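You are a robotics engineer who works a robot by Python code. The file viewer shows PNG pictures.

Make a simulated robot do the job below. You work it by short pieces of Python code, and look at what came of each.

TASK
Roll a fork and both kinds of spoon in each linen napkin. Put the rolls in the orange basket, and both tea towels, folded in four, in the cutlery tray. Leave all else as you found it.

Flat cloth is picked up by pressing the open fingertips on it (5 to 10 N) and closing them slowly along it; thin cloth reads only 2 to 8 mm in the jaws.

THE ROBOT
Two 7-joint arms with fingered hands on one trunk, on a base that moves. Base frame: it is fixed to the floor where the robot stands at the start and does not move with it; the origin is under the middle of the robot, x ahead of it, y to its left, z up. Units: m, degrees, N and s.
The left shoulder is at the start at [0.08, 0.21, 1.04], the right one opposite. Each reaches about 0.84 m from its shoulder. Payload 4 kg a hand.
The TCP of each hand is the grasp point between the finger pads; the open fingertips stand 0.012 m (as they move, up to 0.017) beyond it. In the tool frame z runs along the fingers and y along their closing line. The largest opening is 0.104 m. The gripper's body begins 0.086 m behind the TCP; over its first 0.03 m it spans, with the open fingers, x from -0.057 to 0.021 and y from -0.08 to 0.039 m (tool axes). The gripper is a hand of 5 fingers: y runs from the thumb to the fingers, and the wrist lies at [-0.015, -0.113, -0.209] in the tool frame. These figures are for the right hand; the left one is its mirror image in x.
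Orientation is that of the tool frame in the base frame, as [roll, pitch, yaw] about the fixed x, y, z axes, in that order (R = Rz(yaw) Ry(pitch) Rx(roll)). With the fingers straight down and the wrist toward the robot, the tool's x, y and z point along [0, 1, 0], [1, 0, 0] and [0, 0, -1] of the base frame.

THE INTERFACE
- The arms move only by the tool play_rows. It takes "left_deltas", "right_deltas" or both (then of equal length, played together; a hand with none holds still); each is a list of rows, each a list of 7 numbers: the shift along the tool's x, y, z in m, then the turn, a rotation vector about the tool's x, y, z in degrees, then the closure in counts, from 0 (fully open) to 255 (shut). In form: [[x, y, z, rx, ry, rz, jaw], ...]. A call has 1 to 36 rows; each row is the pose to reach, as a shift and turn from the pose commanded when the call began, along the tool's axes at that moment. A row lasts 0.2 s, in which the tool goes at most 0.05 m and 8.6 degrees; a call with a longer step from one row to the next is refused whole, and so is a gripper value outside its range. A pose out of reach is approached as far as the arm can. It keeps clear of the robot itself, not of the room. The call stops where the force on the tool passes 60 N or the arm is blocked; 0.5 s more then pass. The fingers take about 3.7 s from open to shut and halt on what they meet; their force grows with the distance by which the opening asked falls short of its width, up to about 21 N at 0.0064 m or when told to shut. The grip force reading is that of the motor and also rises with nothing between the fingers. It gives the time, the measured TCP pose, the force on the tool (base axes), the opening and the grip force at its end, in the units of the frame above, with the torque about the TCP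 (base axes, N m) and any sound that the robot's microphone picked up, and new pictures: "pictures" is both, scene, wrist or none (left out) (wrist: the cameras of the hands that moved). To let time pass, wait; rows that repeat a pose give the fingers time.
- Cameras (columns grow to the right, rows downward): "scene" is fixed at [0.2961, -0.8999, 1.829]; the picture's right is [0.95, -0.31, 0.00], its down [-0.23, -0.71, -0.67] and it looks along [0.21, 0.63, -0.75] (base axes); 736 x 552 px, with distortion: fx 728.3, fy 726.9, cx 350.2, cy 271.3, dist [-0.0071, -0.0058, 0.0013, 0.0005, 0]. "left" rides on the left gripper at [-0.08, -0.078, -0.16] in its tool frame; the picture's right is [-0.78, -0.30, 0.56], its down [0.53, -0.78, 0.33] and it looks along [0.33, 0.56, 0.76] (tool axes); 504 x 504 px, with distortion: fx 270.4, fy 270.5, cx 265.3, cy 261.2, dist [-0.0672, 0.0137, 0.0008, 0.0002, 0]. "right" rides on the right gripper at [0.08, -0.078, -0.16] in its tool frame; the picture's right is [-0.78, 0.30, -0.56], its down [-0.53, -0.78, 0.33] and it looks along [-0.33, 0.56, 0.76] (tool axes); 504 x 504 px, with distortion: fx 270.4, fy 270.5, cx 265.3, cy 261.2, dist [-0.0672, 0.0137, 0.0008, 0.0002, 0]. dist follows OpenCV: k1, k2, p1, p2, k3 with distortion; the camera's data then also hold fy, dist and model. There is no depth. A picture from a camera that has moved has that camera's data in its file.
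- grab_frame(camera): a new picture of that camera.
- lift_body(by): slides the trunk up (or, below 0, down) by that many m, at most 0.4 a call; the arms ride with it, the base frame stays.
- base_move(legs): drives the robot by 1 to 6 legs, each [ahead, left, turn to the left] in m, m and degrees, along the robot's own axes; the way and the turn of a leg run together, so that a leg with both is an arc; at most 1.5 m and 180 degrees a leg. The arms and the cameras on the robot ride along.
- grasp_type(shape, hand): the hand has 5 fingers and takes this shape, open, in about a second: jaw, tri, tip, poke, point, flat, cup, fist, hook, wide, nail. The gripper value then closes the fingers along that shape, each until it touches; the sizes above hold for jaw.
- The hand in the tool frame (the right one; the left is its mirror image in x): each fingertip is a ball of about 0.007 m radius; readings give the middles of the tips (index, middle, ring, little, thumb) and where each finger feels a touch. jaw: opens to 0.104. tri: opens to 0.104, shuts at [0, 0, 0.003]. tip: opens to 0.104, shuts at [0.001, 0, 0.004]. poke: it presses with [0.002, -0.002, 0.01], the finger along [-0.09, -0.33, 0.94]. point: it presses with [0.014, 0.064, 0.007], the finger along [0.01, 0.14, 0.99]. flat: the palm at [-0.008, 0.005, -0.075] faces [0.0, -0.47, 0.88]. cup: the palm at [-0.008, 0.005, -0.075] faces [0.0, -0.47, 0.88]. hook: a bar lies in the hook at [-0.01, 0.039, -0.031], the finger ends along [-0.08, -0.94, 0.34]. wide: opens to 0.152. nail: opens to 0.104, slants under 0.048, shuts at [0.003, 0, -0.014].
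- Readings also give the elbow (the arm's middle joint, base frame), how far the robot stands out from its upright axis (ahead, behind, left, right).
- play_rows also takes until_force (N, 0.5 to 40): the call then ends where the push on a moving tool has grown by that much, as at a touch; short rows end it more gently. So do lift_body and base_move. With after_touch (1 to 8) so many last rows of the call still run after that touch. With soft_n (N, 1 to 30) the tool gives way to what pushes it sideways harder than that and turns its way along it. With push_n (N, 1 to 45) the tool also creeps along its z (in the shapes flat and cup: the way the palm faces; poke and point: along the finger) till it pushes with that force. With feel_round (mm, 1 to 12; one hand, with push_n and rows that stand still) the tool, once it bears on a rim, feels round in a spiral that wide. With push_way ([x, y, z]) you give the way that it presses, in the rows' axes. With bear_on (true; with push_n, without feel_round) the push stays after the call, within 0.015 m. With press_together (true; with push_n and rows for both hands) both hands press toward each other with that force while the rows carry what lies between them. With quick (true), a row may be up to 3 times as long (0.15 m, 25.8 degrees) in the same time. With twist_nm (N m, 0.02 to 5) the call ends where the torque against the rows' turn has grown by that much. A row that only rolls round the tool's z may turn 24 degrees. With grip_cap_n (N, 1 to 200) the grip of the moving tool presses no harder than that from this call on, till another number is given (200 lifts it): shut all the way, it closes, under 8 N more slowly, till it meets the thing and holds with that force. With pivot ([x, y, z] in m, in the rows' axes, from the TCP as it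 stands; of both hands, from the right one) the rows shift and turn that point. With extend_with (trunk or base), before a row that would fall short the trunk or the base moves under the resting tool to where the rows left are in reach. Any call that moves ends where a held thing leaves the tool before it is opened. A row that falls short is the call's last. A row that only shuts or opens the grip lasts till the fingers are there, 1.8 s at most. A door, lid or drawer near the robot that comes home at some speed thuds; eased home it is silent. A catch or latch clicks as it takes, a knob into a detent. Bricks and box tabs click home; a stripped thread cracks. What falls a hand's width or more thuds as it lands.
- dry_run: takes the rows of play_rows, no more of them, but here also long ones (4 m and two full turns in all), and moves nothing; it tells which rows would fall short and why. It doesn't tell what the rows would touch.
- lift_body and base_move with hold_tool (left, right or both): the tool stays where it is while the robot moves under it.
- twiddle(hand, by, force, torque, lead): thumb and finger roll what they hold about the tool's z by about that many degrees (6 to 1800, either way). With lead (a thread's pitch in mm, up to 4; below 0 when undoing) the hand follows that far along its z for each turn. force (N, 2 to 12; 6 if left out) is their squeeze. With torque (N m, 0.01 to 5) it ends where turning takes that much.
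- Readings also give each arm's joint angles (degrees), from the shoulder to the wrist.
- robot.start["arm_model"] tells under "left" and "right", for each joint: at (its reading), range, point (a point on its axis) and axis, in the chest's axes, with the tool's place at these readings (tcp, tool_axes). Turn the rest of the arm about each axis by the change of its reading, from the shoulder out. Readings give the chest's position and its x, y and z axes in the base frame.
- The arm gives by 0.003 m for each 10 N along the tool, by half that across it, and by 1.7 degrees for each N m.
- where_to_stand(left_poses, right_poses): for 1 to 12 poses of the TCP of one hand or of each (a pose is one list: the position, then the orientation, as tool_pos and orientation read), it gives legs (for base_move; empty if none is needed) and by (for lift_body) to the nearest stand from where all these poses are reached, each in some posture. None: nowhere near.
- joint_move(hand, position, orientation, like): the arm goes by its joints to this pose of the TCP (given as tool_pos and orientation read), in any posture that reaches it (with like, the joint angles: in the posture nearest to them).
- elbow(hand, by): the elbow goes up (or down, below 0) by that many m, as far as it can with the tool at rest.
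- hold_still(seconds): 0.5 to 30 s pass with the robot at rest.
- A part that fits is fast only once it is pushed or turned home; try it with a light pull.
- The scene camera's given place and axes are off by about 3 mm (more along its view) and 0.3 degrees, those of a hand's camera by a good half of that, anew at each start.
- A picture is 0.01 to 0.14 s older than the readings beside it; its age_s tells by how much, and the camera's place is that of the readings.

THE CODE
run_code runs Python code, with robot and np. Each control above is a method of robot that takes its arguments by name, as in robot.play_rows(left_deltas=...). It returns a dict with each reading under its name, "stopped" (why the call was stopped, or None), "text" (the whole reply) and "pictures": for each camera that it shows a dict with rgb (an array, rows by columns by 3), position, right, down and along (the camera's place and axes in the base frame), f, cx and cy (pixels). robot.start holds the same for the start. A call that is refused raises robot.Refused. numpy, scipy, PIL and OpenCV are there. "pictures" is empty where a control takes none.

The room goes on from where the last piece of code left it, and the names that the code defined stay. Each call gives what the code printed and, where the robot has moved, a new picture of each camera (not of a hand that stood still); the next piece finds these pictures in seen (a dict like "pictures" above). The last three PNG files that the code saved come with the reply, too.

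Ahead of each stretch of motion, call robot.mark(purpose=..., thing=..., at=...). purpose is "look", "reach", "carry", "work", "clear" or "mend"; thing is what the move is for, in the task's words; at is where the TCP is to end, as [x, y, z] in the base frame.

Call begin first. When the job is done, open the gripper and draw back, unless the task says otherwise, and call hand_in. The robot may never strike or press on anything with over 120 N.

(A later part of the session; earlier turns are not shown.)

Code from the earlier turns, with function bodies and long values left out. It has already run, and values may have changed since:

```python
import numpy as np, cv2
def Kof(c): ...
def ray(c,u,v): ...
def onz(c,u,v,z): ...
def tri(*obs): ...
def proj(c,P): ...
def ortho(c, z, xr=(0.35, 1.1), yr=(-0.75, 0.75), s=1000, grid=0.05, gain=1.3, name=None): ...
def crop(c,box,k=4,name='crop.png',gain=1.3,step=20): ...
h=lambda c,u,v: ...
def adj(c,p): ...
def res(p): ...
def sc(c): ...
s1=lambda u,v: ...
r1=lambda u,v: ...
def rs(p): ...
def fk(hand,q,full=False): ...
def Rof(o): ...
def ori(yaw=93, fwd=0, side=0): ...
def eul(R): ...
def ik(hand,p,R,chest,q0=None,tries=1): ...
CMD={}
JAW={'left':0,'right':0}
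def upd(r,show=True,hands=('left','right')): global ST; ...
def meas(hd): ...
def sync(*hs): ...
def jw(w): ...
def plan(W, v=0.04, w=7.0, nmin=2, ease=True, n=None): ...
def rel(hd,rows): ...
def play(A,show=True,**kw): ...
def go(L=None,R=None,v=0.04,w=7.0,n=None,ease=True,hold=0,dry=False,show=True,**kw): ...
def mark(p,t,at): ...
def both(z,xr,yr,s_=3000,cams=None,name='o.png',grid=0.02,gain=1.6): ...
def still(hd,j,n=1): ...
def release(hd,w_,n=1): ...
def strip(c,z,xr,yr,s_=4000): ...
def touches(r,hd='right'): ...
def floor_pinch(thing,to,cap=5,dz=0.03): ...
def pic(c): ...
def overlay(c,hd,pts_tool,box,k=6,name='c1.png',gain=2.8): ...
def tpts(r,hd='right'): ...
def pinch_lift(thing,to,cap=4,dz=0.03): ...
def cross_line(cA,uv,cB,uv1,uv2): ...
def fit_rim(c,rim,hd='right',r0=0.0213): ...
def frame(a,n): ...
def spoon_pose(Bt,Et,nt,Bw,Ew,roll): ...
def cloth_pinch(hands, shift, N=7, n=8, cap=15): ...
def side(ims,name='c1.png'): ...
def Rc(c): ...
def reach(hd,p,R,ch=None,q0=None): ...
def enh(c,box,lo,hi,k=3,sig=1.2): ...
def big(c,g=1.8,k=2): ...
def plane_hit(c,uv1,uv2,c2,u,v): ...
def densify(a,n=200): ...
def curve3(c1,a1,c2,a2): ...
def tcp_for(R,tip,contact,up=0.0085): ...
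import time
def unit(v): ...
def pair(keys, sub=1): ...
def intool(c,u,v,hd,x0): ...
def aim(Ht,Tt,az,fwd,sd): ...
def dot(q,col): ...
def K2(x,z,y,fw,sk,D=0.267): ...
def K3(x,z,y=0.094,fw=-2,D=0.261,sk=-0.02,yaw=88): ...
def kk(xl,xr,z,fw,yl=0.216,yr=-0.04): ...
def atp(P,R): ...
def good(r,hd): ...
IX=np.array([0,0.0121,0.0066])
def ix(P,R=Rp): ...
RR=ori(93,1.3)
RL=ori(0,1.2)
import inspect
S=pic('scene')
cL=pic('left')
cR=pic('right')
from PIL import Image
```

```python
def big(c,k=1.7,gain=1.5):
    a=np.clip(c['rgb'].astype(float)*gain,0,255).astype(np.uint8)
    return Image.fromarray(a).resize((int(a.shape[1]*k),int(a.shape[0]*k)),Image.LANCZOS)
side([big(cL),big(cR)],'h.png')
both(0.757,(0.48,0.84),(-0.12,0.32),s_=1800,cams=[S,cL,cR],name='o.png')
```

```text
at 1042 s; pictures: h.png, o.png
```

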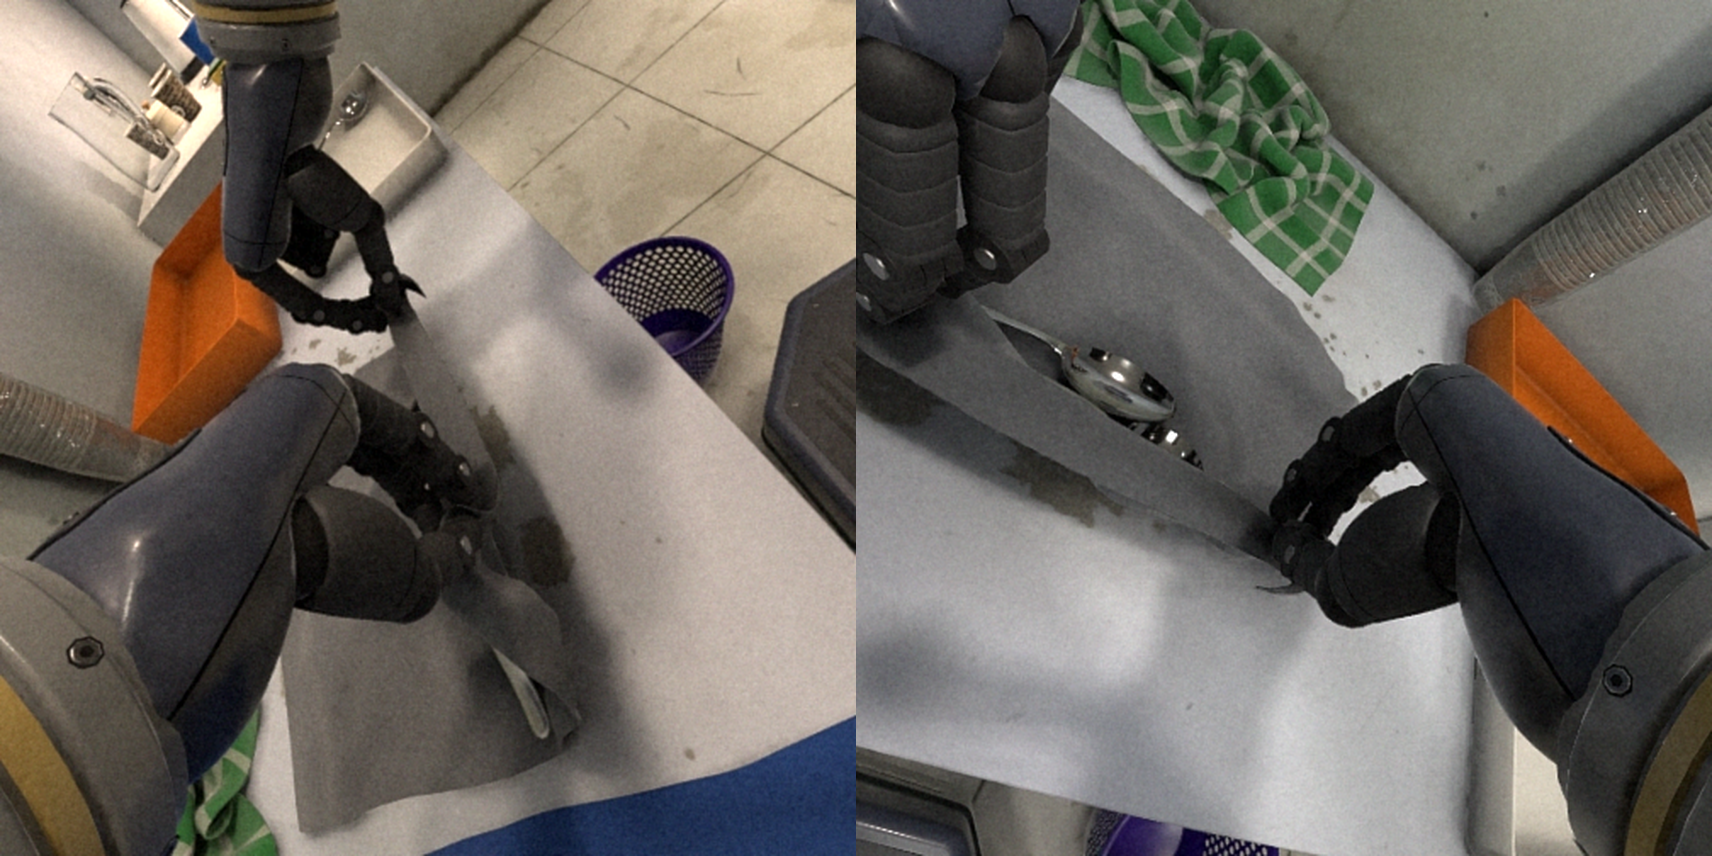

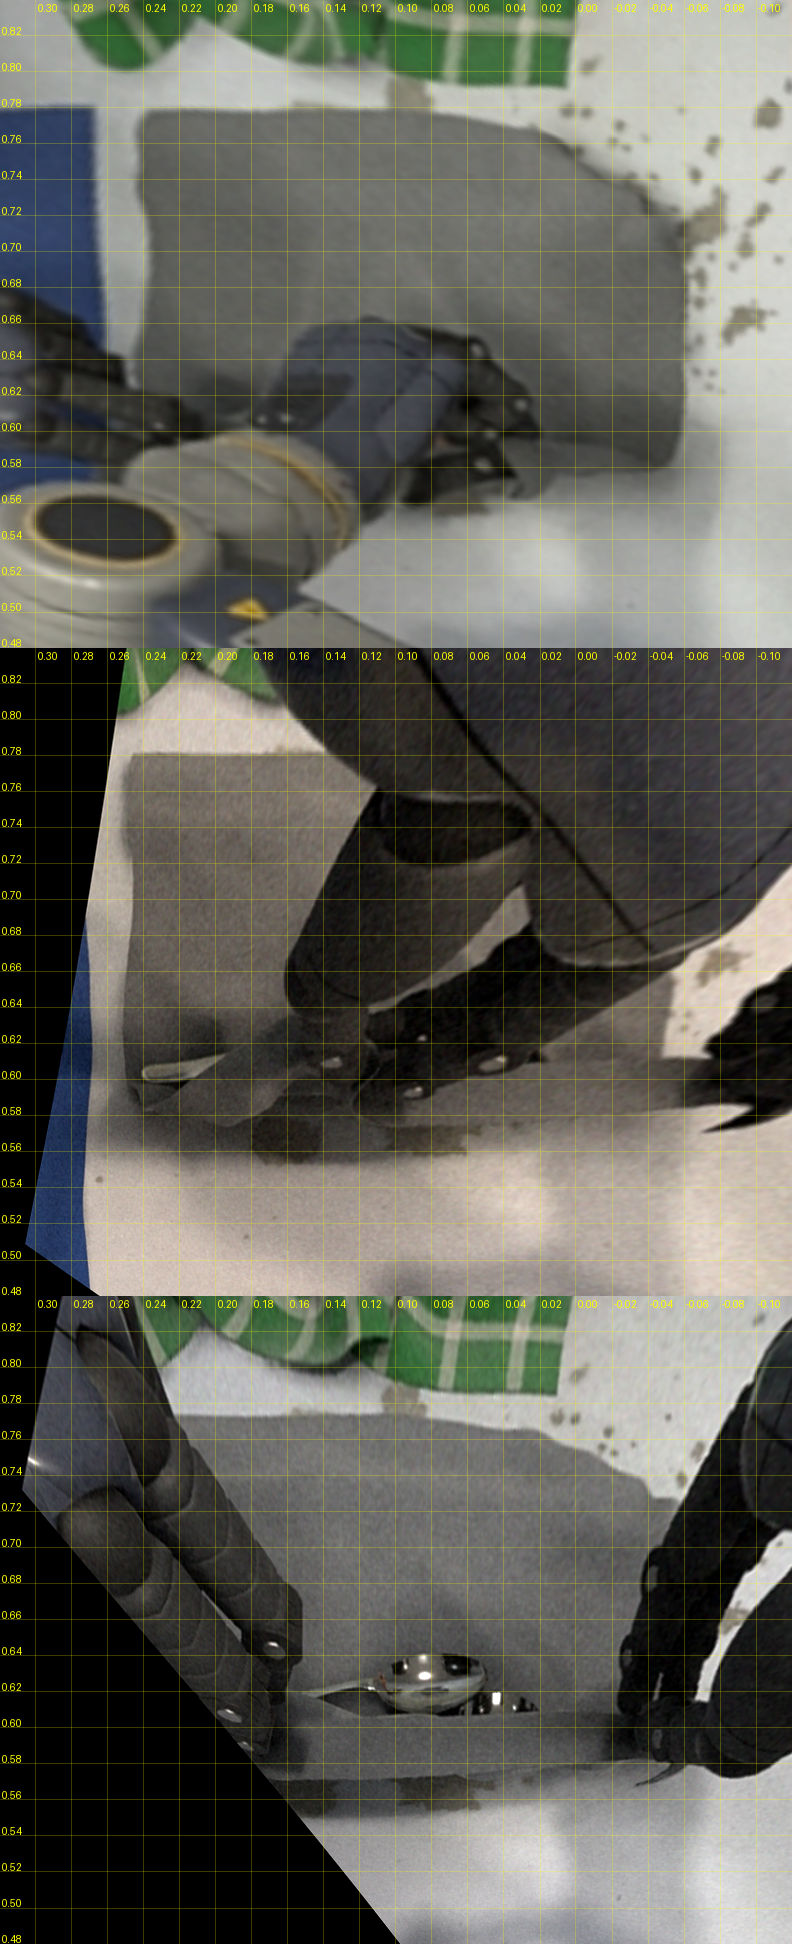

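```python
RL=CMD['left'][1];RR=CMD['right'][1]
mark('work','grey napkin: first turn of the roll',[0.622,0.158,0.785])
r=go(L=[(np.array([0.603,0.158,0.816]),RL,None),(np.array([0.622,0.158,0.787]),RL,None)],
     R=[(np.array([0.603,-0.014,0.806]),RR,None),(np.array([0.620,-0.014,0.786]),RR,None)],v=0.012)
print(good(r,'left'),good(r,'right'))
S=pic('scene'); cL=pic('left'); cR=pic('right')
side([big(cL),big(cR)],'h.png')
both(0.765,(0.52,0.80),(-0.10,0.30),s_=2000,cams=[cL,cR],name='o.png')
```

```text
t 1043.8 stopped: None
  left [0.6214, 0.161, 0.7818] [179.6, 0.2, 0.2] F [-0.3, -1.1, 0.5] w 0.0057 gf 16.0 q [30.7, 62.6, -77.1, 61.1, 94.6, -71.1, -68.7] el [0.377, 0.431, 0.997]
  right [0.6203, -0.014, 0.7864] [178.8, 0.1, 91.0] F [-1.5, 0.3, -0.7] w 0.007 gf 16.2 q [32.3, 46.7, -79.2, 92.8, 16.3, -75.6, 52.7] el [0.332, -0.272, 0.93]
  > left joints allow a turn about the tool's z of: [70.0, -240.0]
  > right joints allow a turn about the tool's z of: [150.0, -170.0]
  > stops so far: 1, the hardest at 63 N
(0.0142, 0.0142) (0.0153, 0.0153)
at 1044 s; pictures: scene, right, left, h.png, o.png
```

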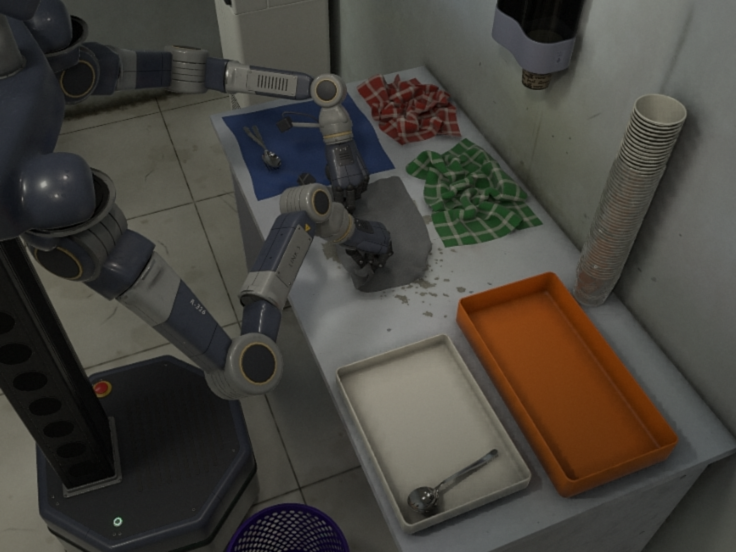

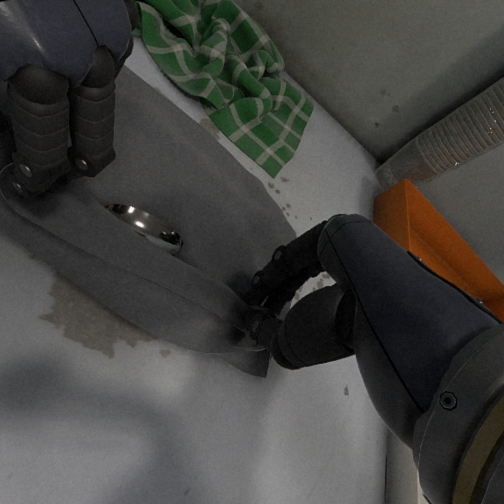

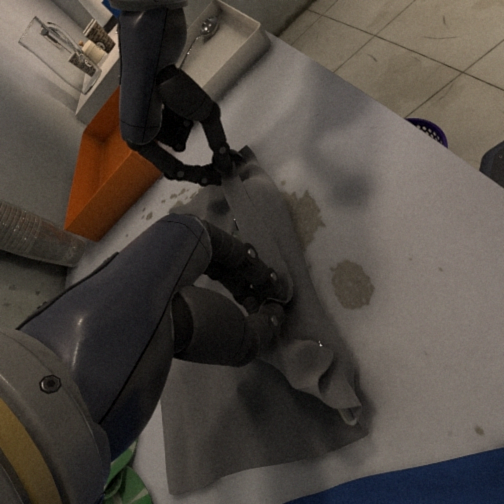

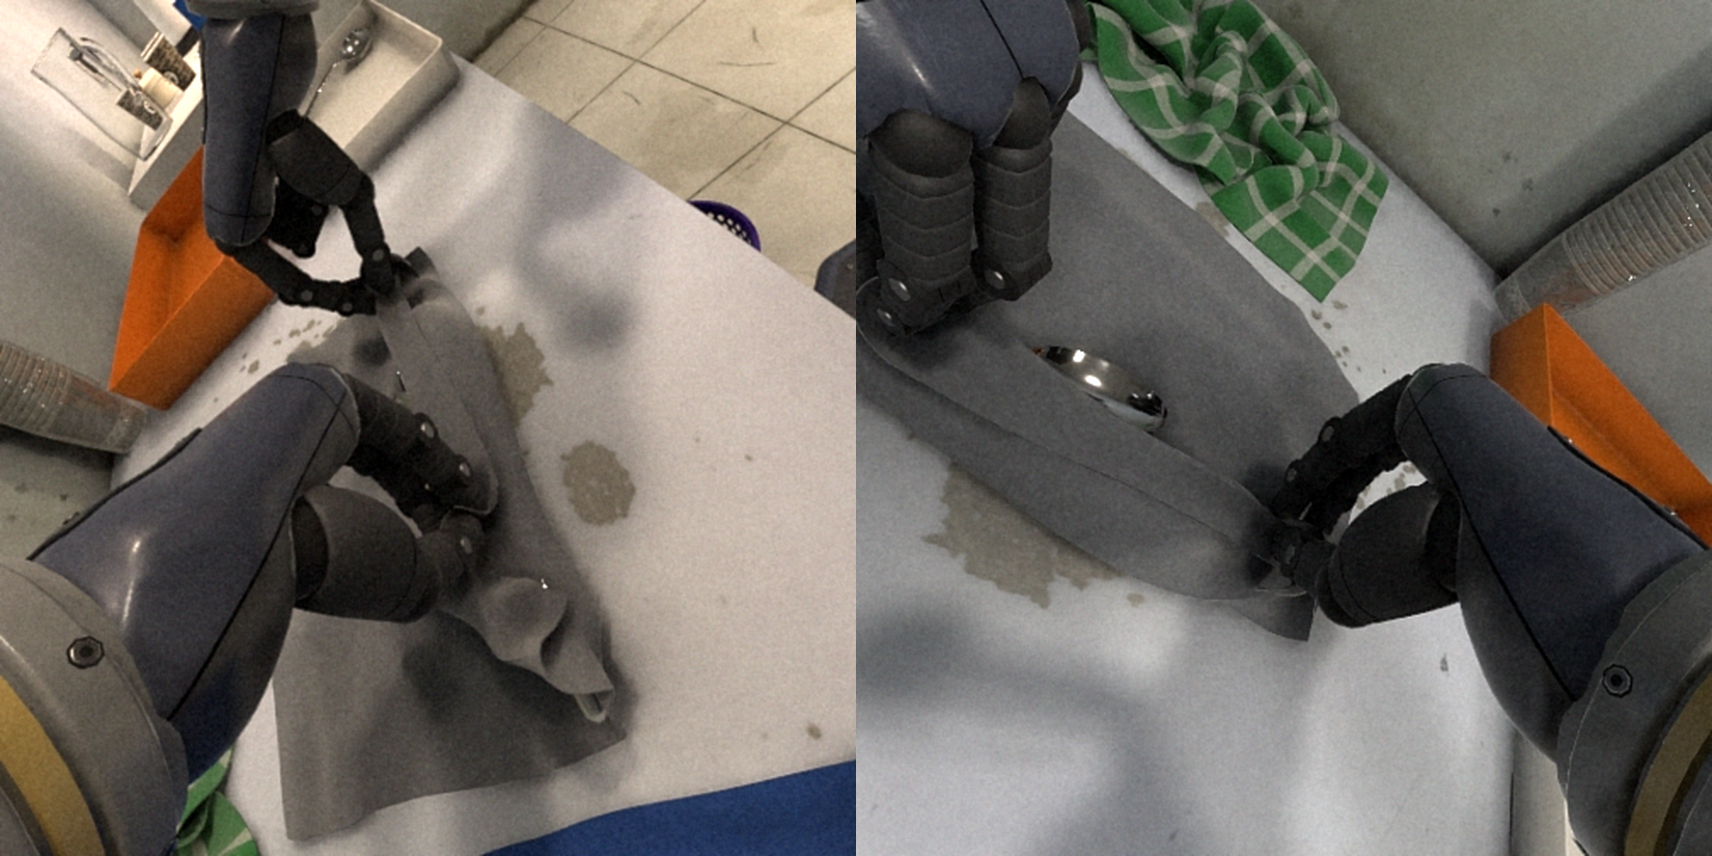

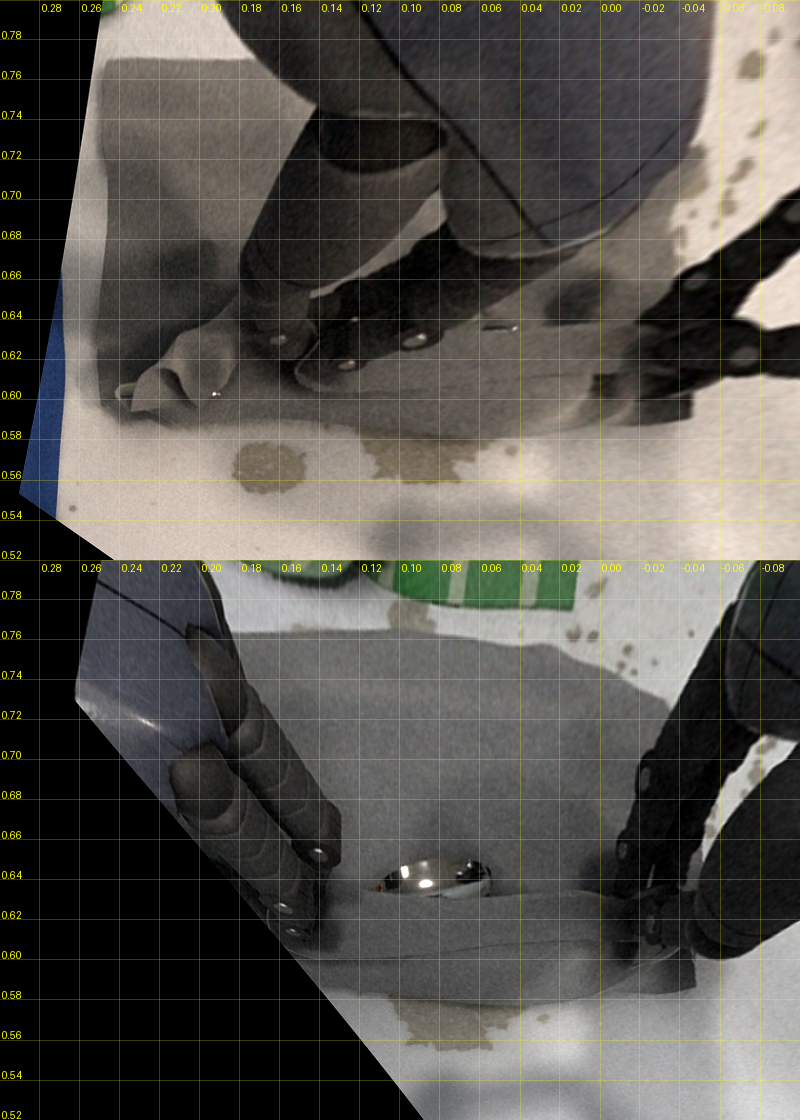

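```python
r=go(L=[(np.array([0.630,0.158,0.785]),RL,None)],R=[(np.array([0.629,-0.014,0.781]),RR,None)],v=0.006,show=False)
mark('clear','grey napkin',[0.66,0.16,0.86])
r=play({'left':[(*CMD['left'],jw(0.03))]*2,'right':[(*CMD['right'],jw(0.028))]*2},show=False)
r=go(L=[(np.array([0.632,0.158,0.81]),RL,jw(0.032)),(np.array([0.66,0.18,0.87]),ori(30,1.2),jw(0.046))],
     R=[(np.array([0.631,-0.014,0.81]),RR,jw(0.032)),(np.array([0.68,-0.02,0.86]),RR,jw(0.046))],v=0.02)
S=pic('scene'); cL=pic('left'); cR=pic('right')
side([big(cL),big(cR)],'h.png')
both(0.76,(0.52,0.82),(-0.10,0.30),s_=2000,cams=[S,cL,cR],name='o.png')
```

```text
t 1048.1 stopped: None
  left [0.6592, 0.1819, 0.8648] [179.3, -0.1, 29.9] F [-0.3, -1.0, -1.2] w 0.0455 gf 0.1 q [37.4, 70.6, -77.3, 73.8, 85.8, -62.7, -30.8] el [0.371, 0.466, 1.035]
  right [0.6798, -0.02, 0.8605] [178.8, 0.1, 91.0] F [-0.4, 1.3, -1.9] w 0.0458 gf 0.0 q [25.1, 59.9, -69.4, 84.4, 28.4, -78.5, 47.5] el [0.384, -0.266, 0.982]
  > left joints allow a turn about the tool's z of: [80.0, -190.0]
  > right joints allow a turn about the tool's z of: [110.0, -120.0]
  > stops so far: 1, the hardest at 63 N
at 1048 s; pictures: scene, right, left, h.png, o.png
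```

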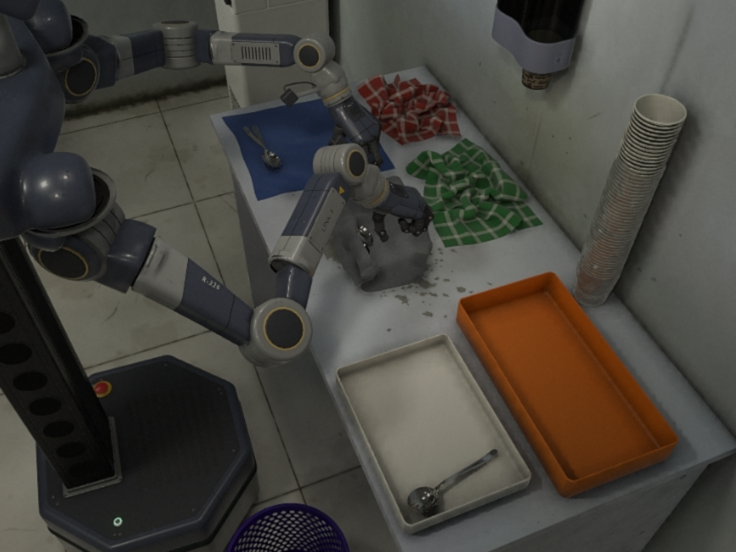

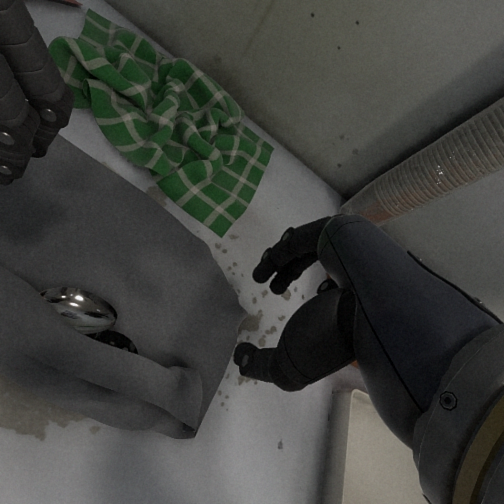

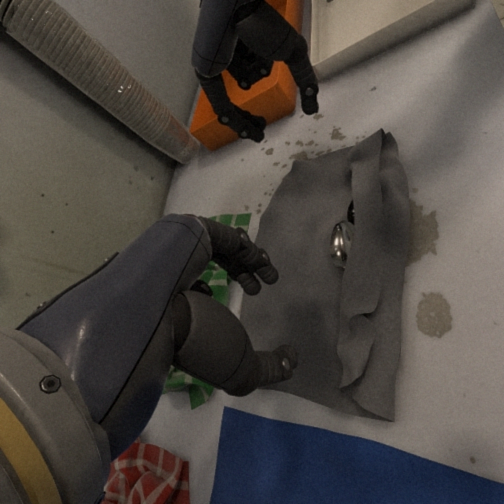

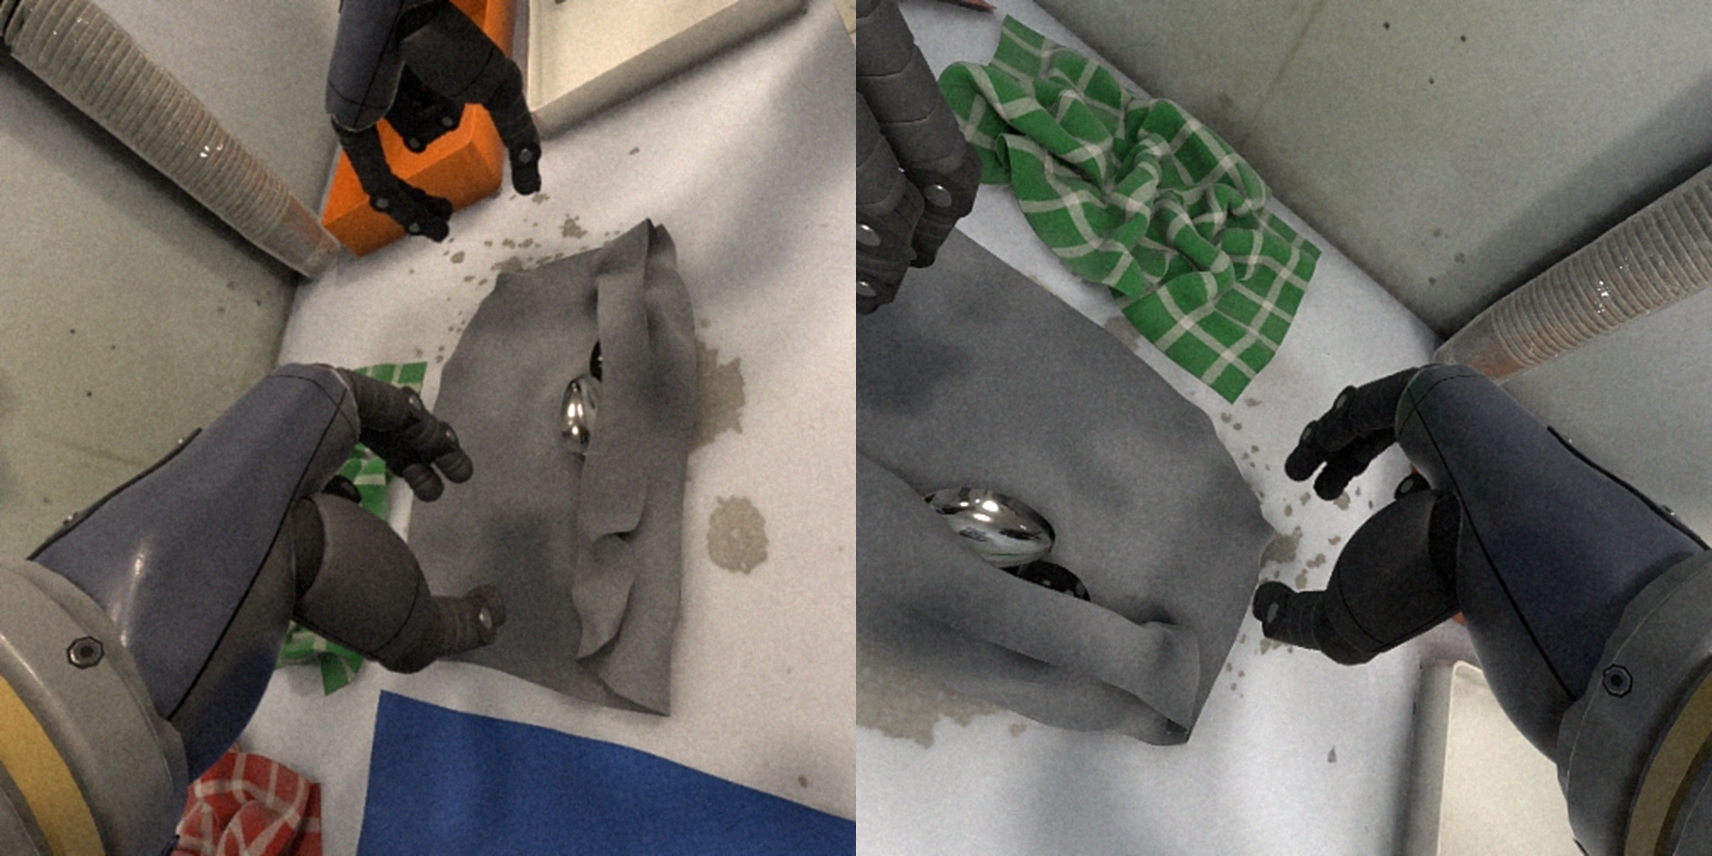

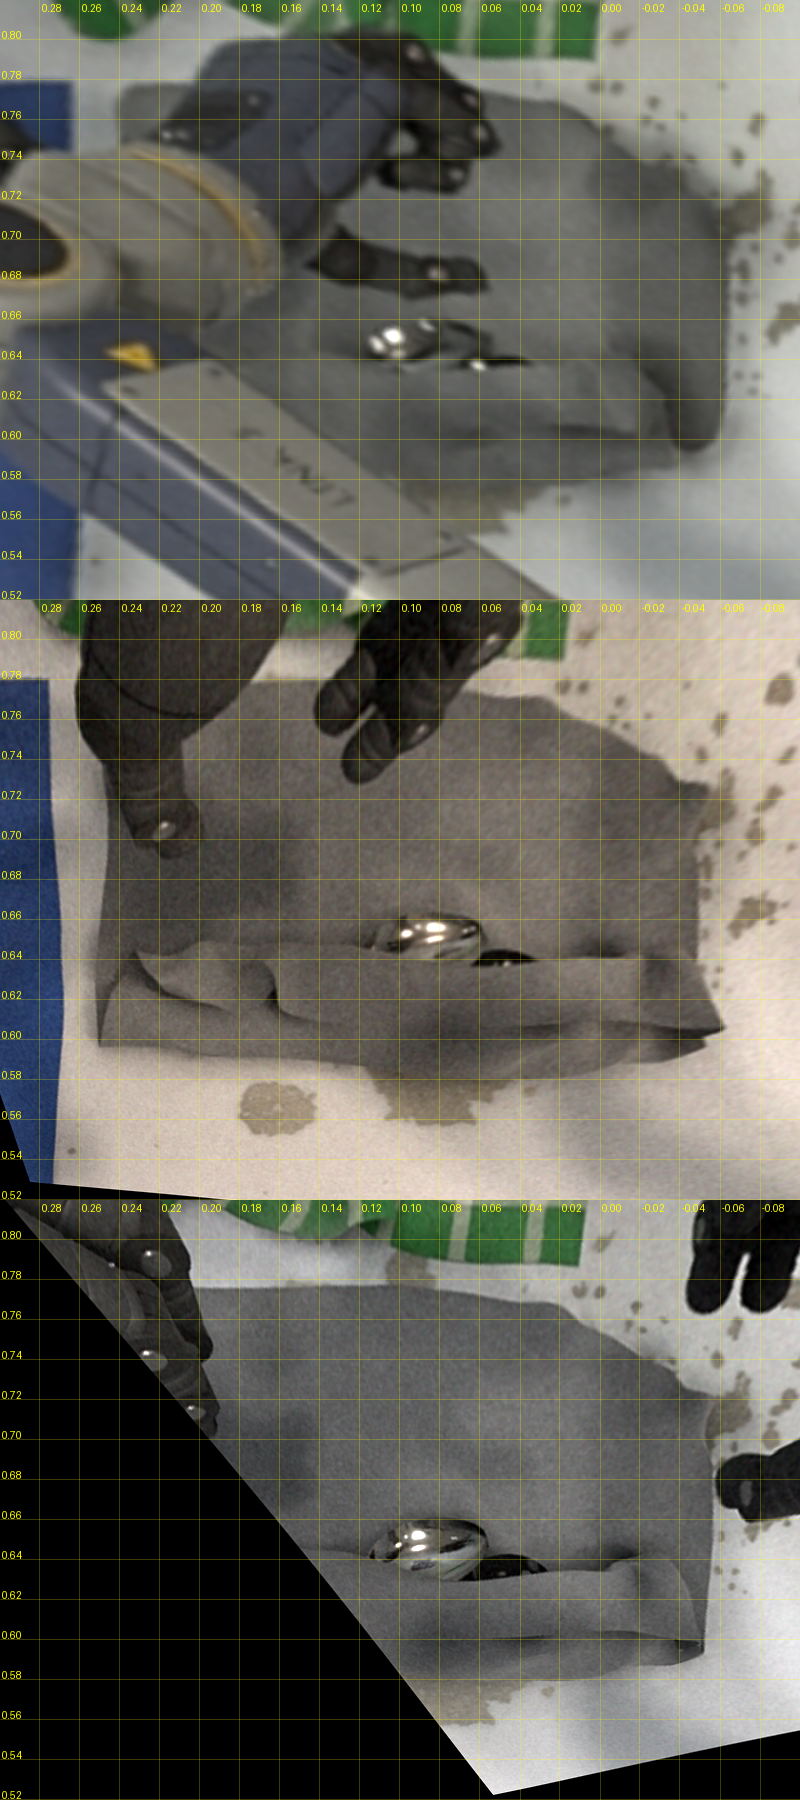

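```python
both(0.768,(0.56,0.70),(-0.08,0.28),s_=4500,cams=[cL,cR,S],name='o.png',grid=0.01,gain=1.9)
print(cL['position'],cR['position'])
```

```text
[0.5502 0.2108 1.024 ] [0.5959 0.0592 1.0196]
at 1048 s; pictures: o.png
```

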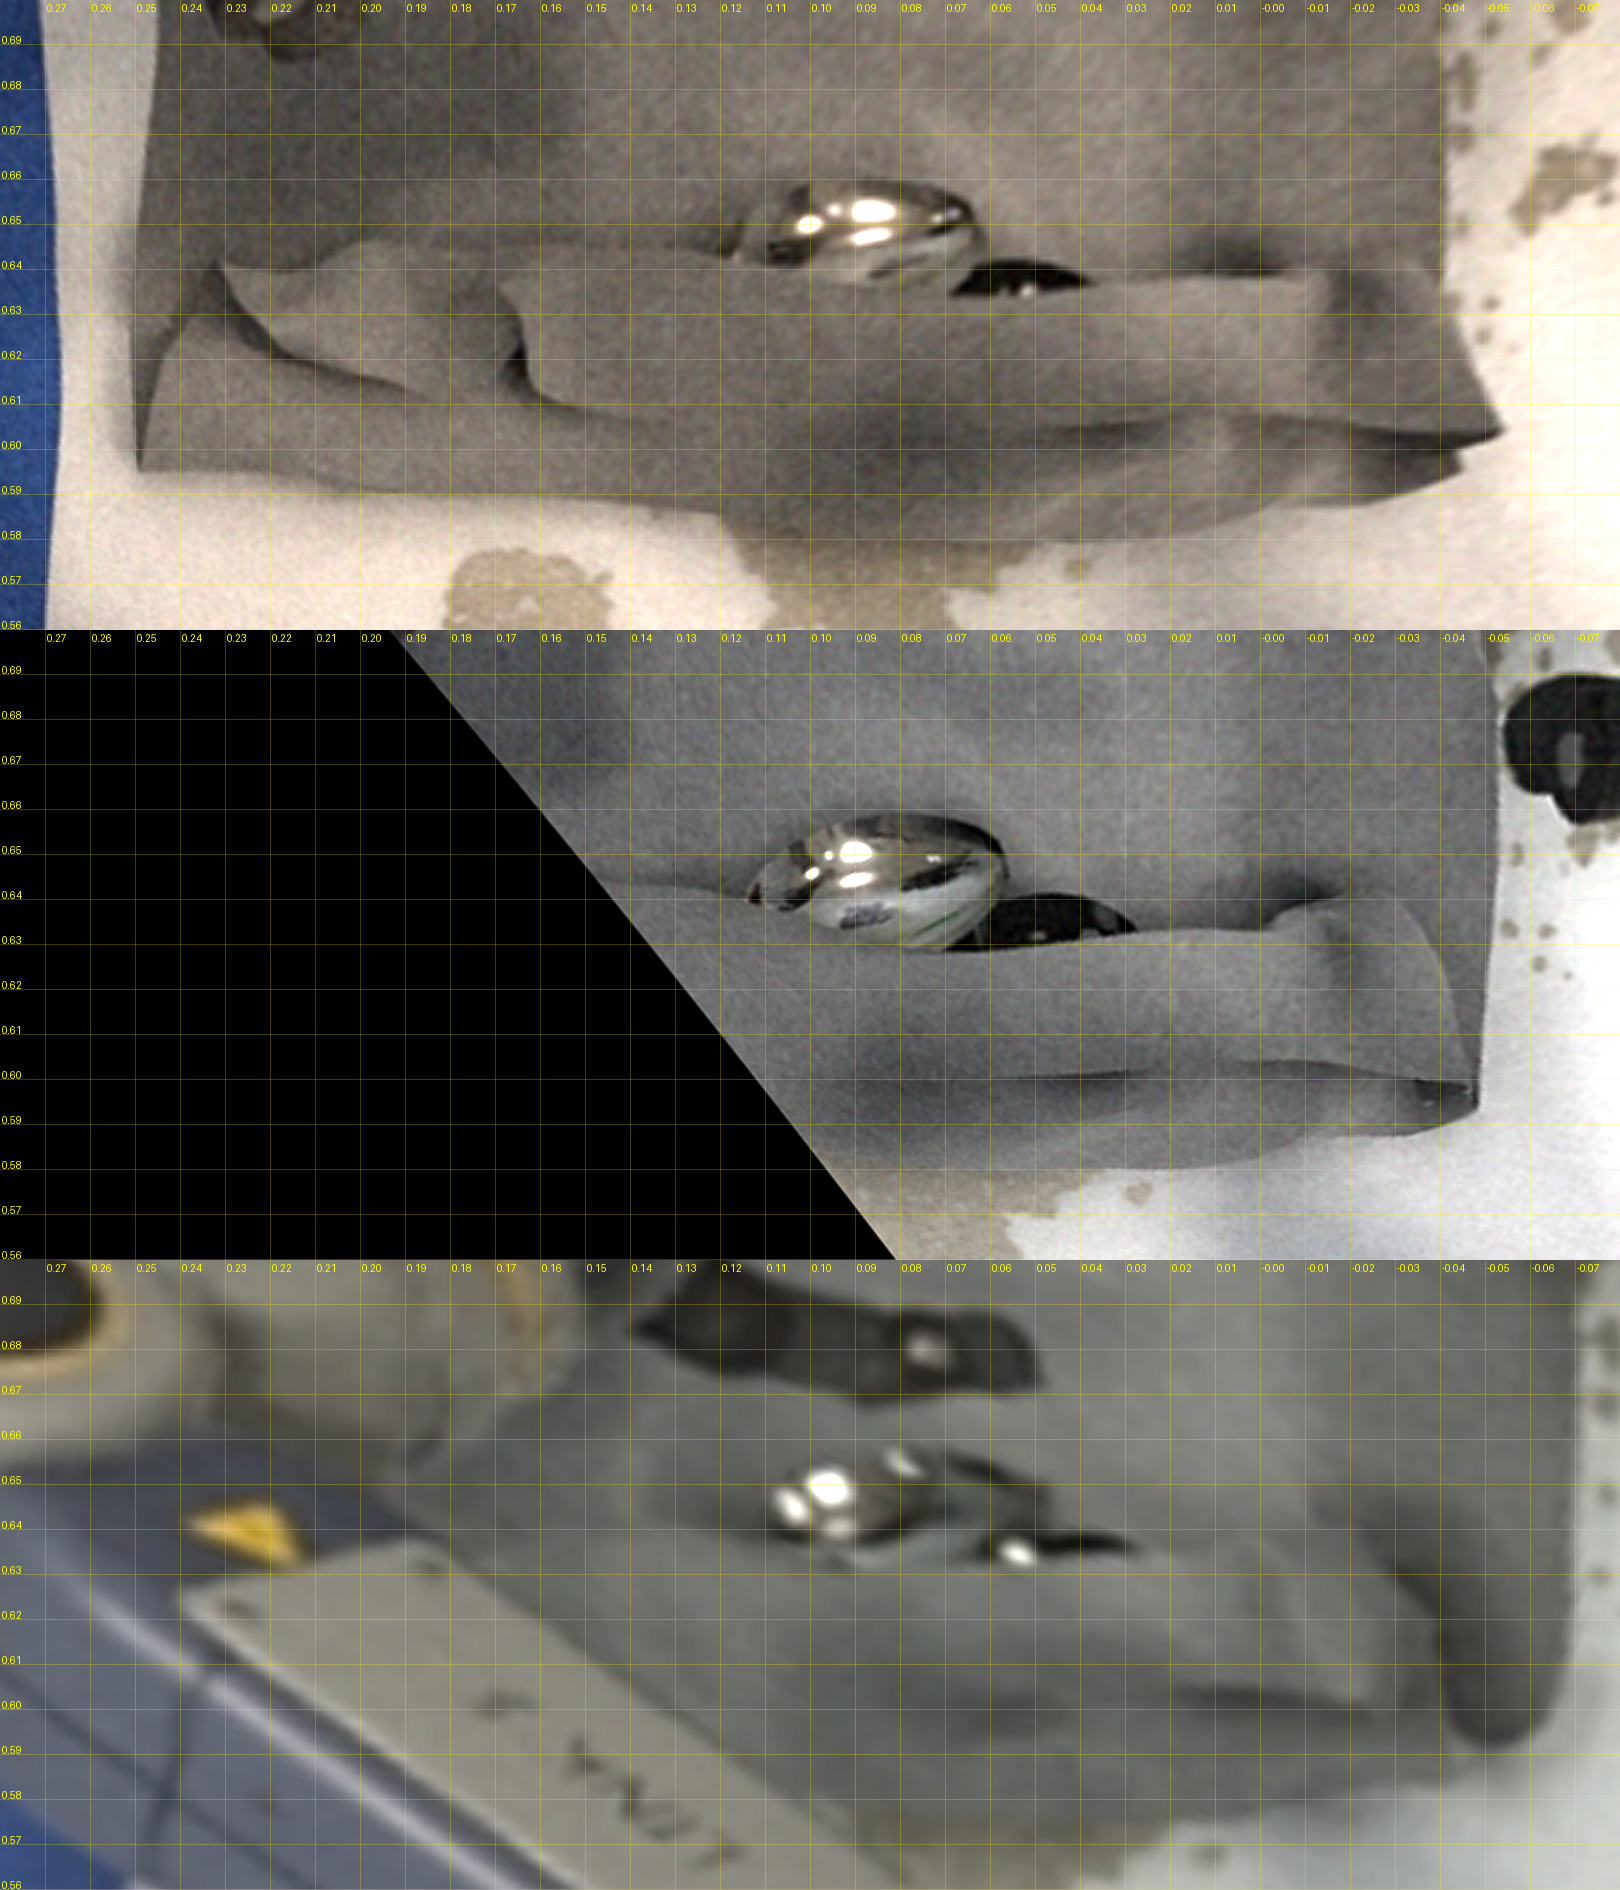

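```python
sync()
Rk=ori(45,18)
def ixl(P): return (np.array(P,float)-Rk.apply(IX),Rk,0)
print(reach('left',ixl([0.667,0.124,0.766])[0],Rk),reach('left',ixl([0.641,0.079,0.766])[0],Rk))
mark('reach','oval spoon',[0.667,0.124,0.775])
r=robot.grasp_type(shape='poke',hand='left');upd(r,False);JAW['left']=0;sync()
r=go(L=[ixl([0.667,0.126,0.795])],R=[(np.array([0.70,-0.07,0.855]),ori(98,1.3),None)],v=0.025)
print(r['left_fingertips'])
cL=pic('left'); cR=pic('right');side([big(cL),big(cR)],'h.png')
```

```text
([40, 37, -68, 79, 57, -43, -29], np.float64(0.0), 67, [0.28, 0.41, 0.89]) ([37, 34, -71, 84, 46, -42, -17], np.float64(0.0), 63, [0.28, 0.39, 0.89])
t 1051.5 stopped: None
  left [0.6583, 0.1353, 0.7979] [162.0, -0.1, 45.2] F [0.2, 0.1, 0.8] w 0.0 gf 0.1 q [44.6, 51.0, -83.9, 83.1, 62.5, -36.1, -14.9] el [0.31, 0.456, 0.949]
  right [0.7003, -0.0701, 0.8545] [178.7, 0.0, 98.1] F [0.3, 1.9, -1.8] w 0.0458 gf 0.1 q [32.6, 59.5, -68.1, 80.9, 36.1, -70.3, 31.1] el [0.365, -0.293, 0.981]
  > left joints allow a turn about the tool's z of: [150.0, -200.0]
  > right joints allow a turn about the tool's z of: [120.0, -100.0]
  > stops so far: 1, the hardest at 63 N
[[-0.0026, 0.0002, 0.0036], [0.0088, -0.0031, -0.0472], [0.0252, -0.0069, -0.0544], [0.0374, -0.0079, -0.0611], [-0.0052, -0.0031, -0.0404]]
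at 1051 s; pictures: scene, right, left, h.png
```

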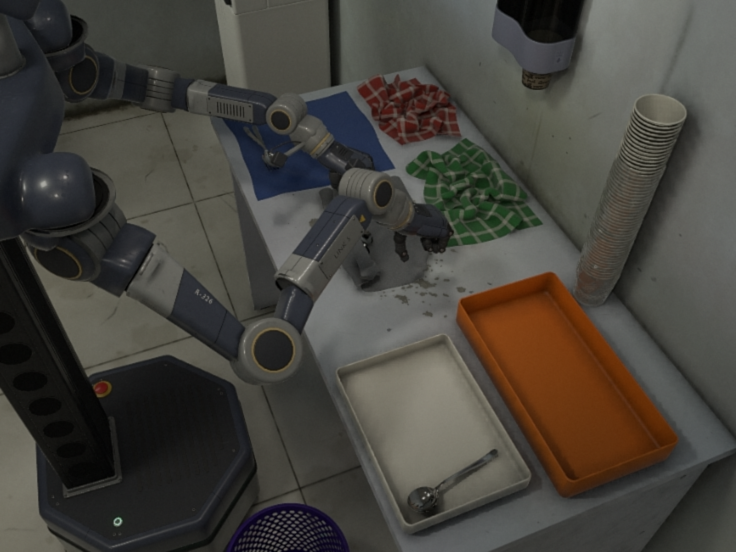

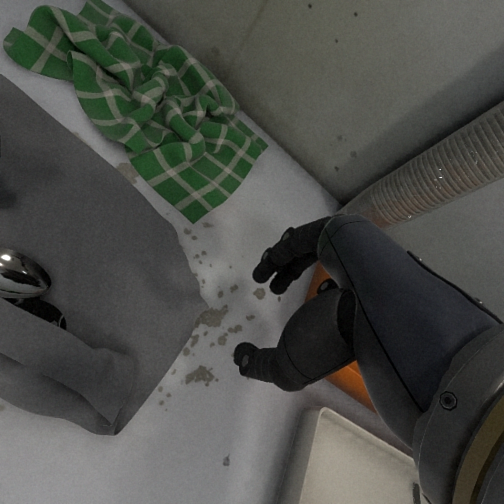

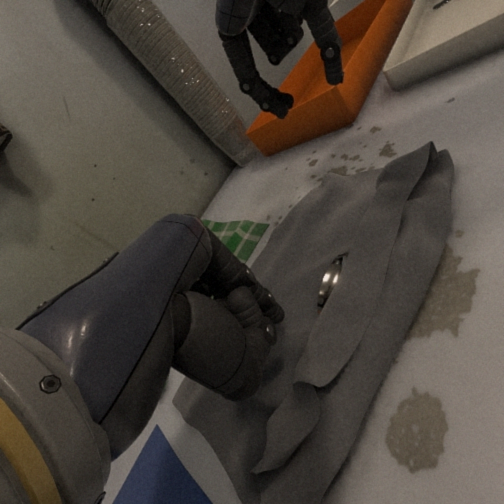

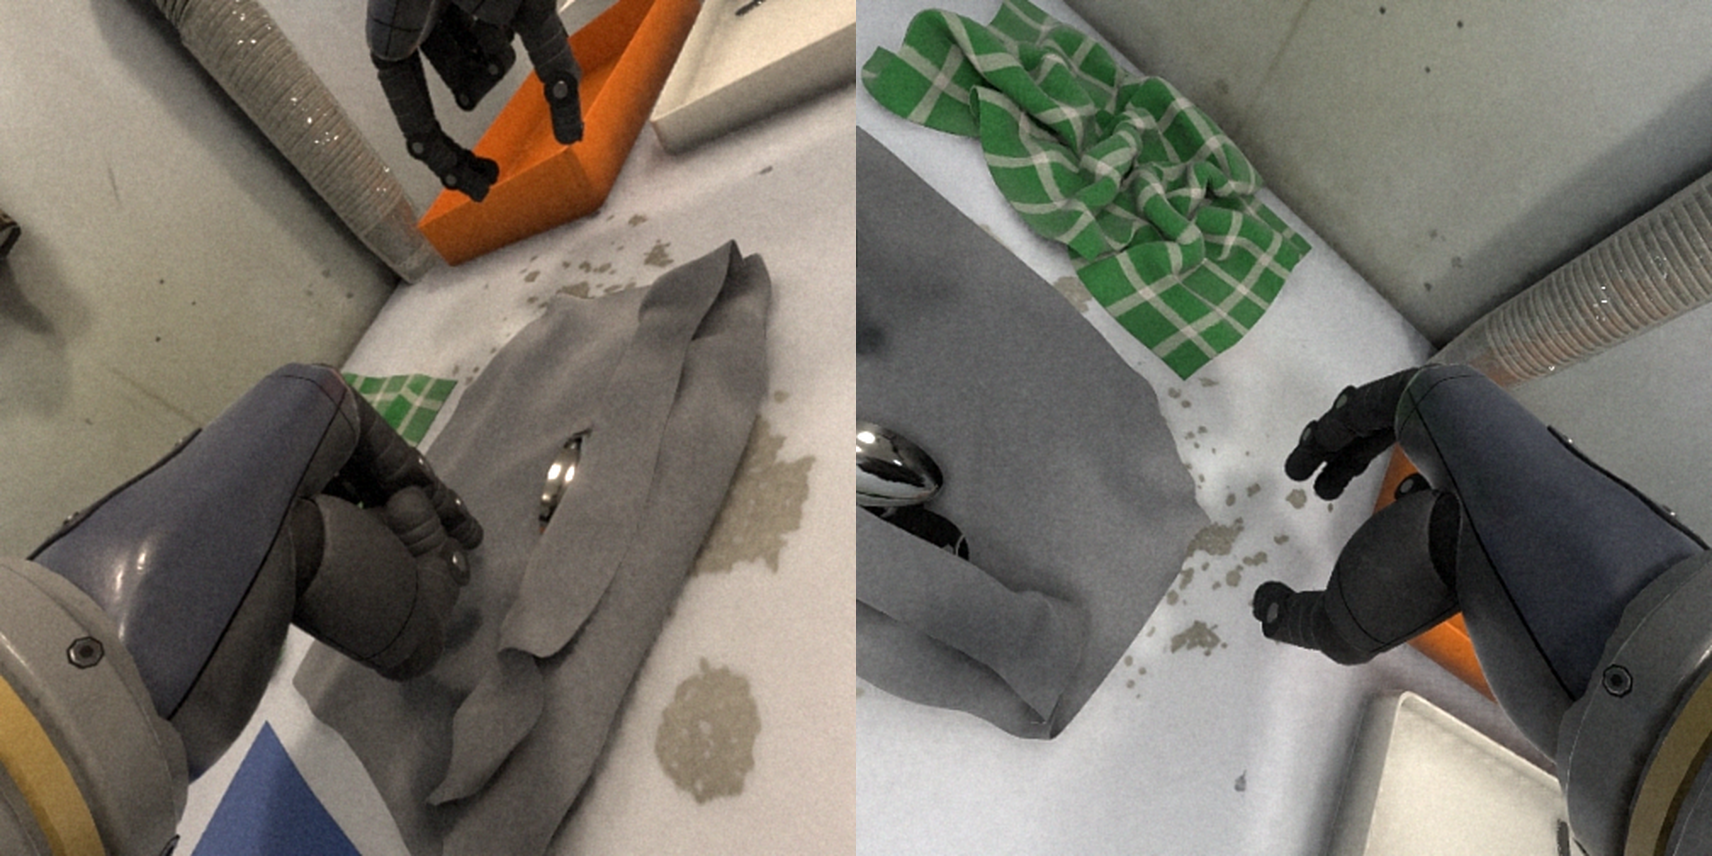

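```python
IXL=np.array([-0.0026,0.0002,0.0036])
def ixl(P): return (np.array(P,float)-Rk.apply(IXL),Rk,0)
r=go(L=[ixl([0.665,0.122,0.7655])],v=0.012,show=False)
mark('work','oval spoon',[0.645,0.085,0.766])
r=go(L=[ixl([0.651,0.095,0.7655])],v=0.005)
print(r['left_fingertips'],[k for k in r if 'touch' in k])
cL=pic('left'); cR=pic('right');side([big(cL),big(cR)],'h.png')
both(0.766,(0.56,0.70),(-0.08,0.28),s_=4500,cams=[cL,cR],name='o.png',grid=0.01,gain=1.9)
```

```text
t 1054.8 stopped: None
  left [0.6526, 0.0977, 0.7683] [162.0, -0.2, 45.2] F [0.6, 0.9, 1.7] w 0.0 gf 0.1 q [39.0, 46.2, -83.2, 80.2, 54.1, -33.3, -10.4] el [0.314, 0.43, 0.93]
  > left joints allow a turn about the tool's z of: [140.0, -200.0]
  > stops so far: 1, the hardest at 63 N
[[-0.0026, 0.0002, 0.0036], [0.0088, -0.0031, -0.0472], [0.0252, -0.0069, -0.0544], [0.0374, -0.0079, -0.0611], [-0.0052, -0.0031, -0.0404]] []
at 1055 s; pictures: scene, left, h.png, o.png
```

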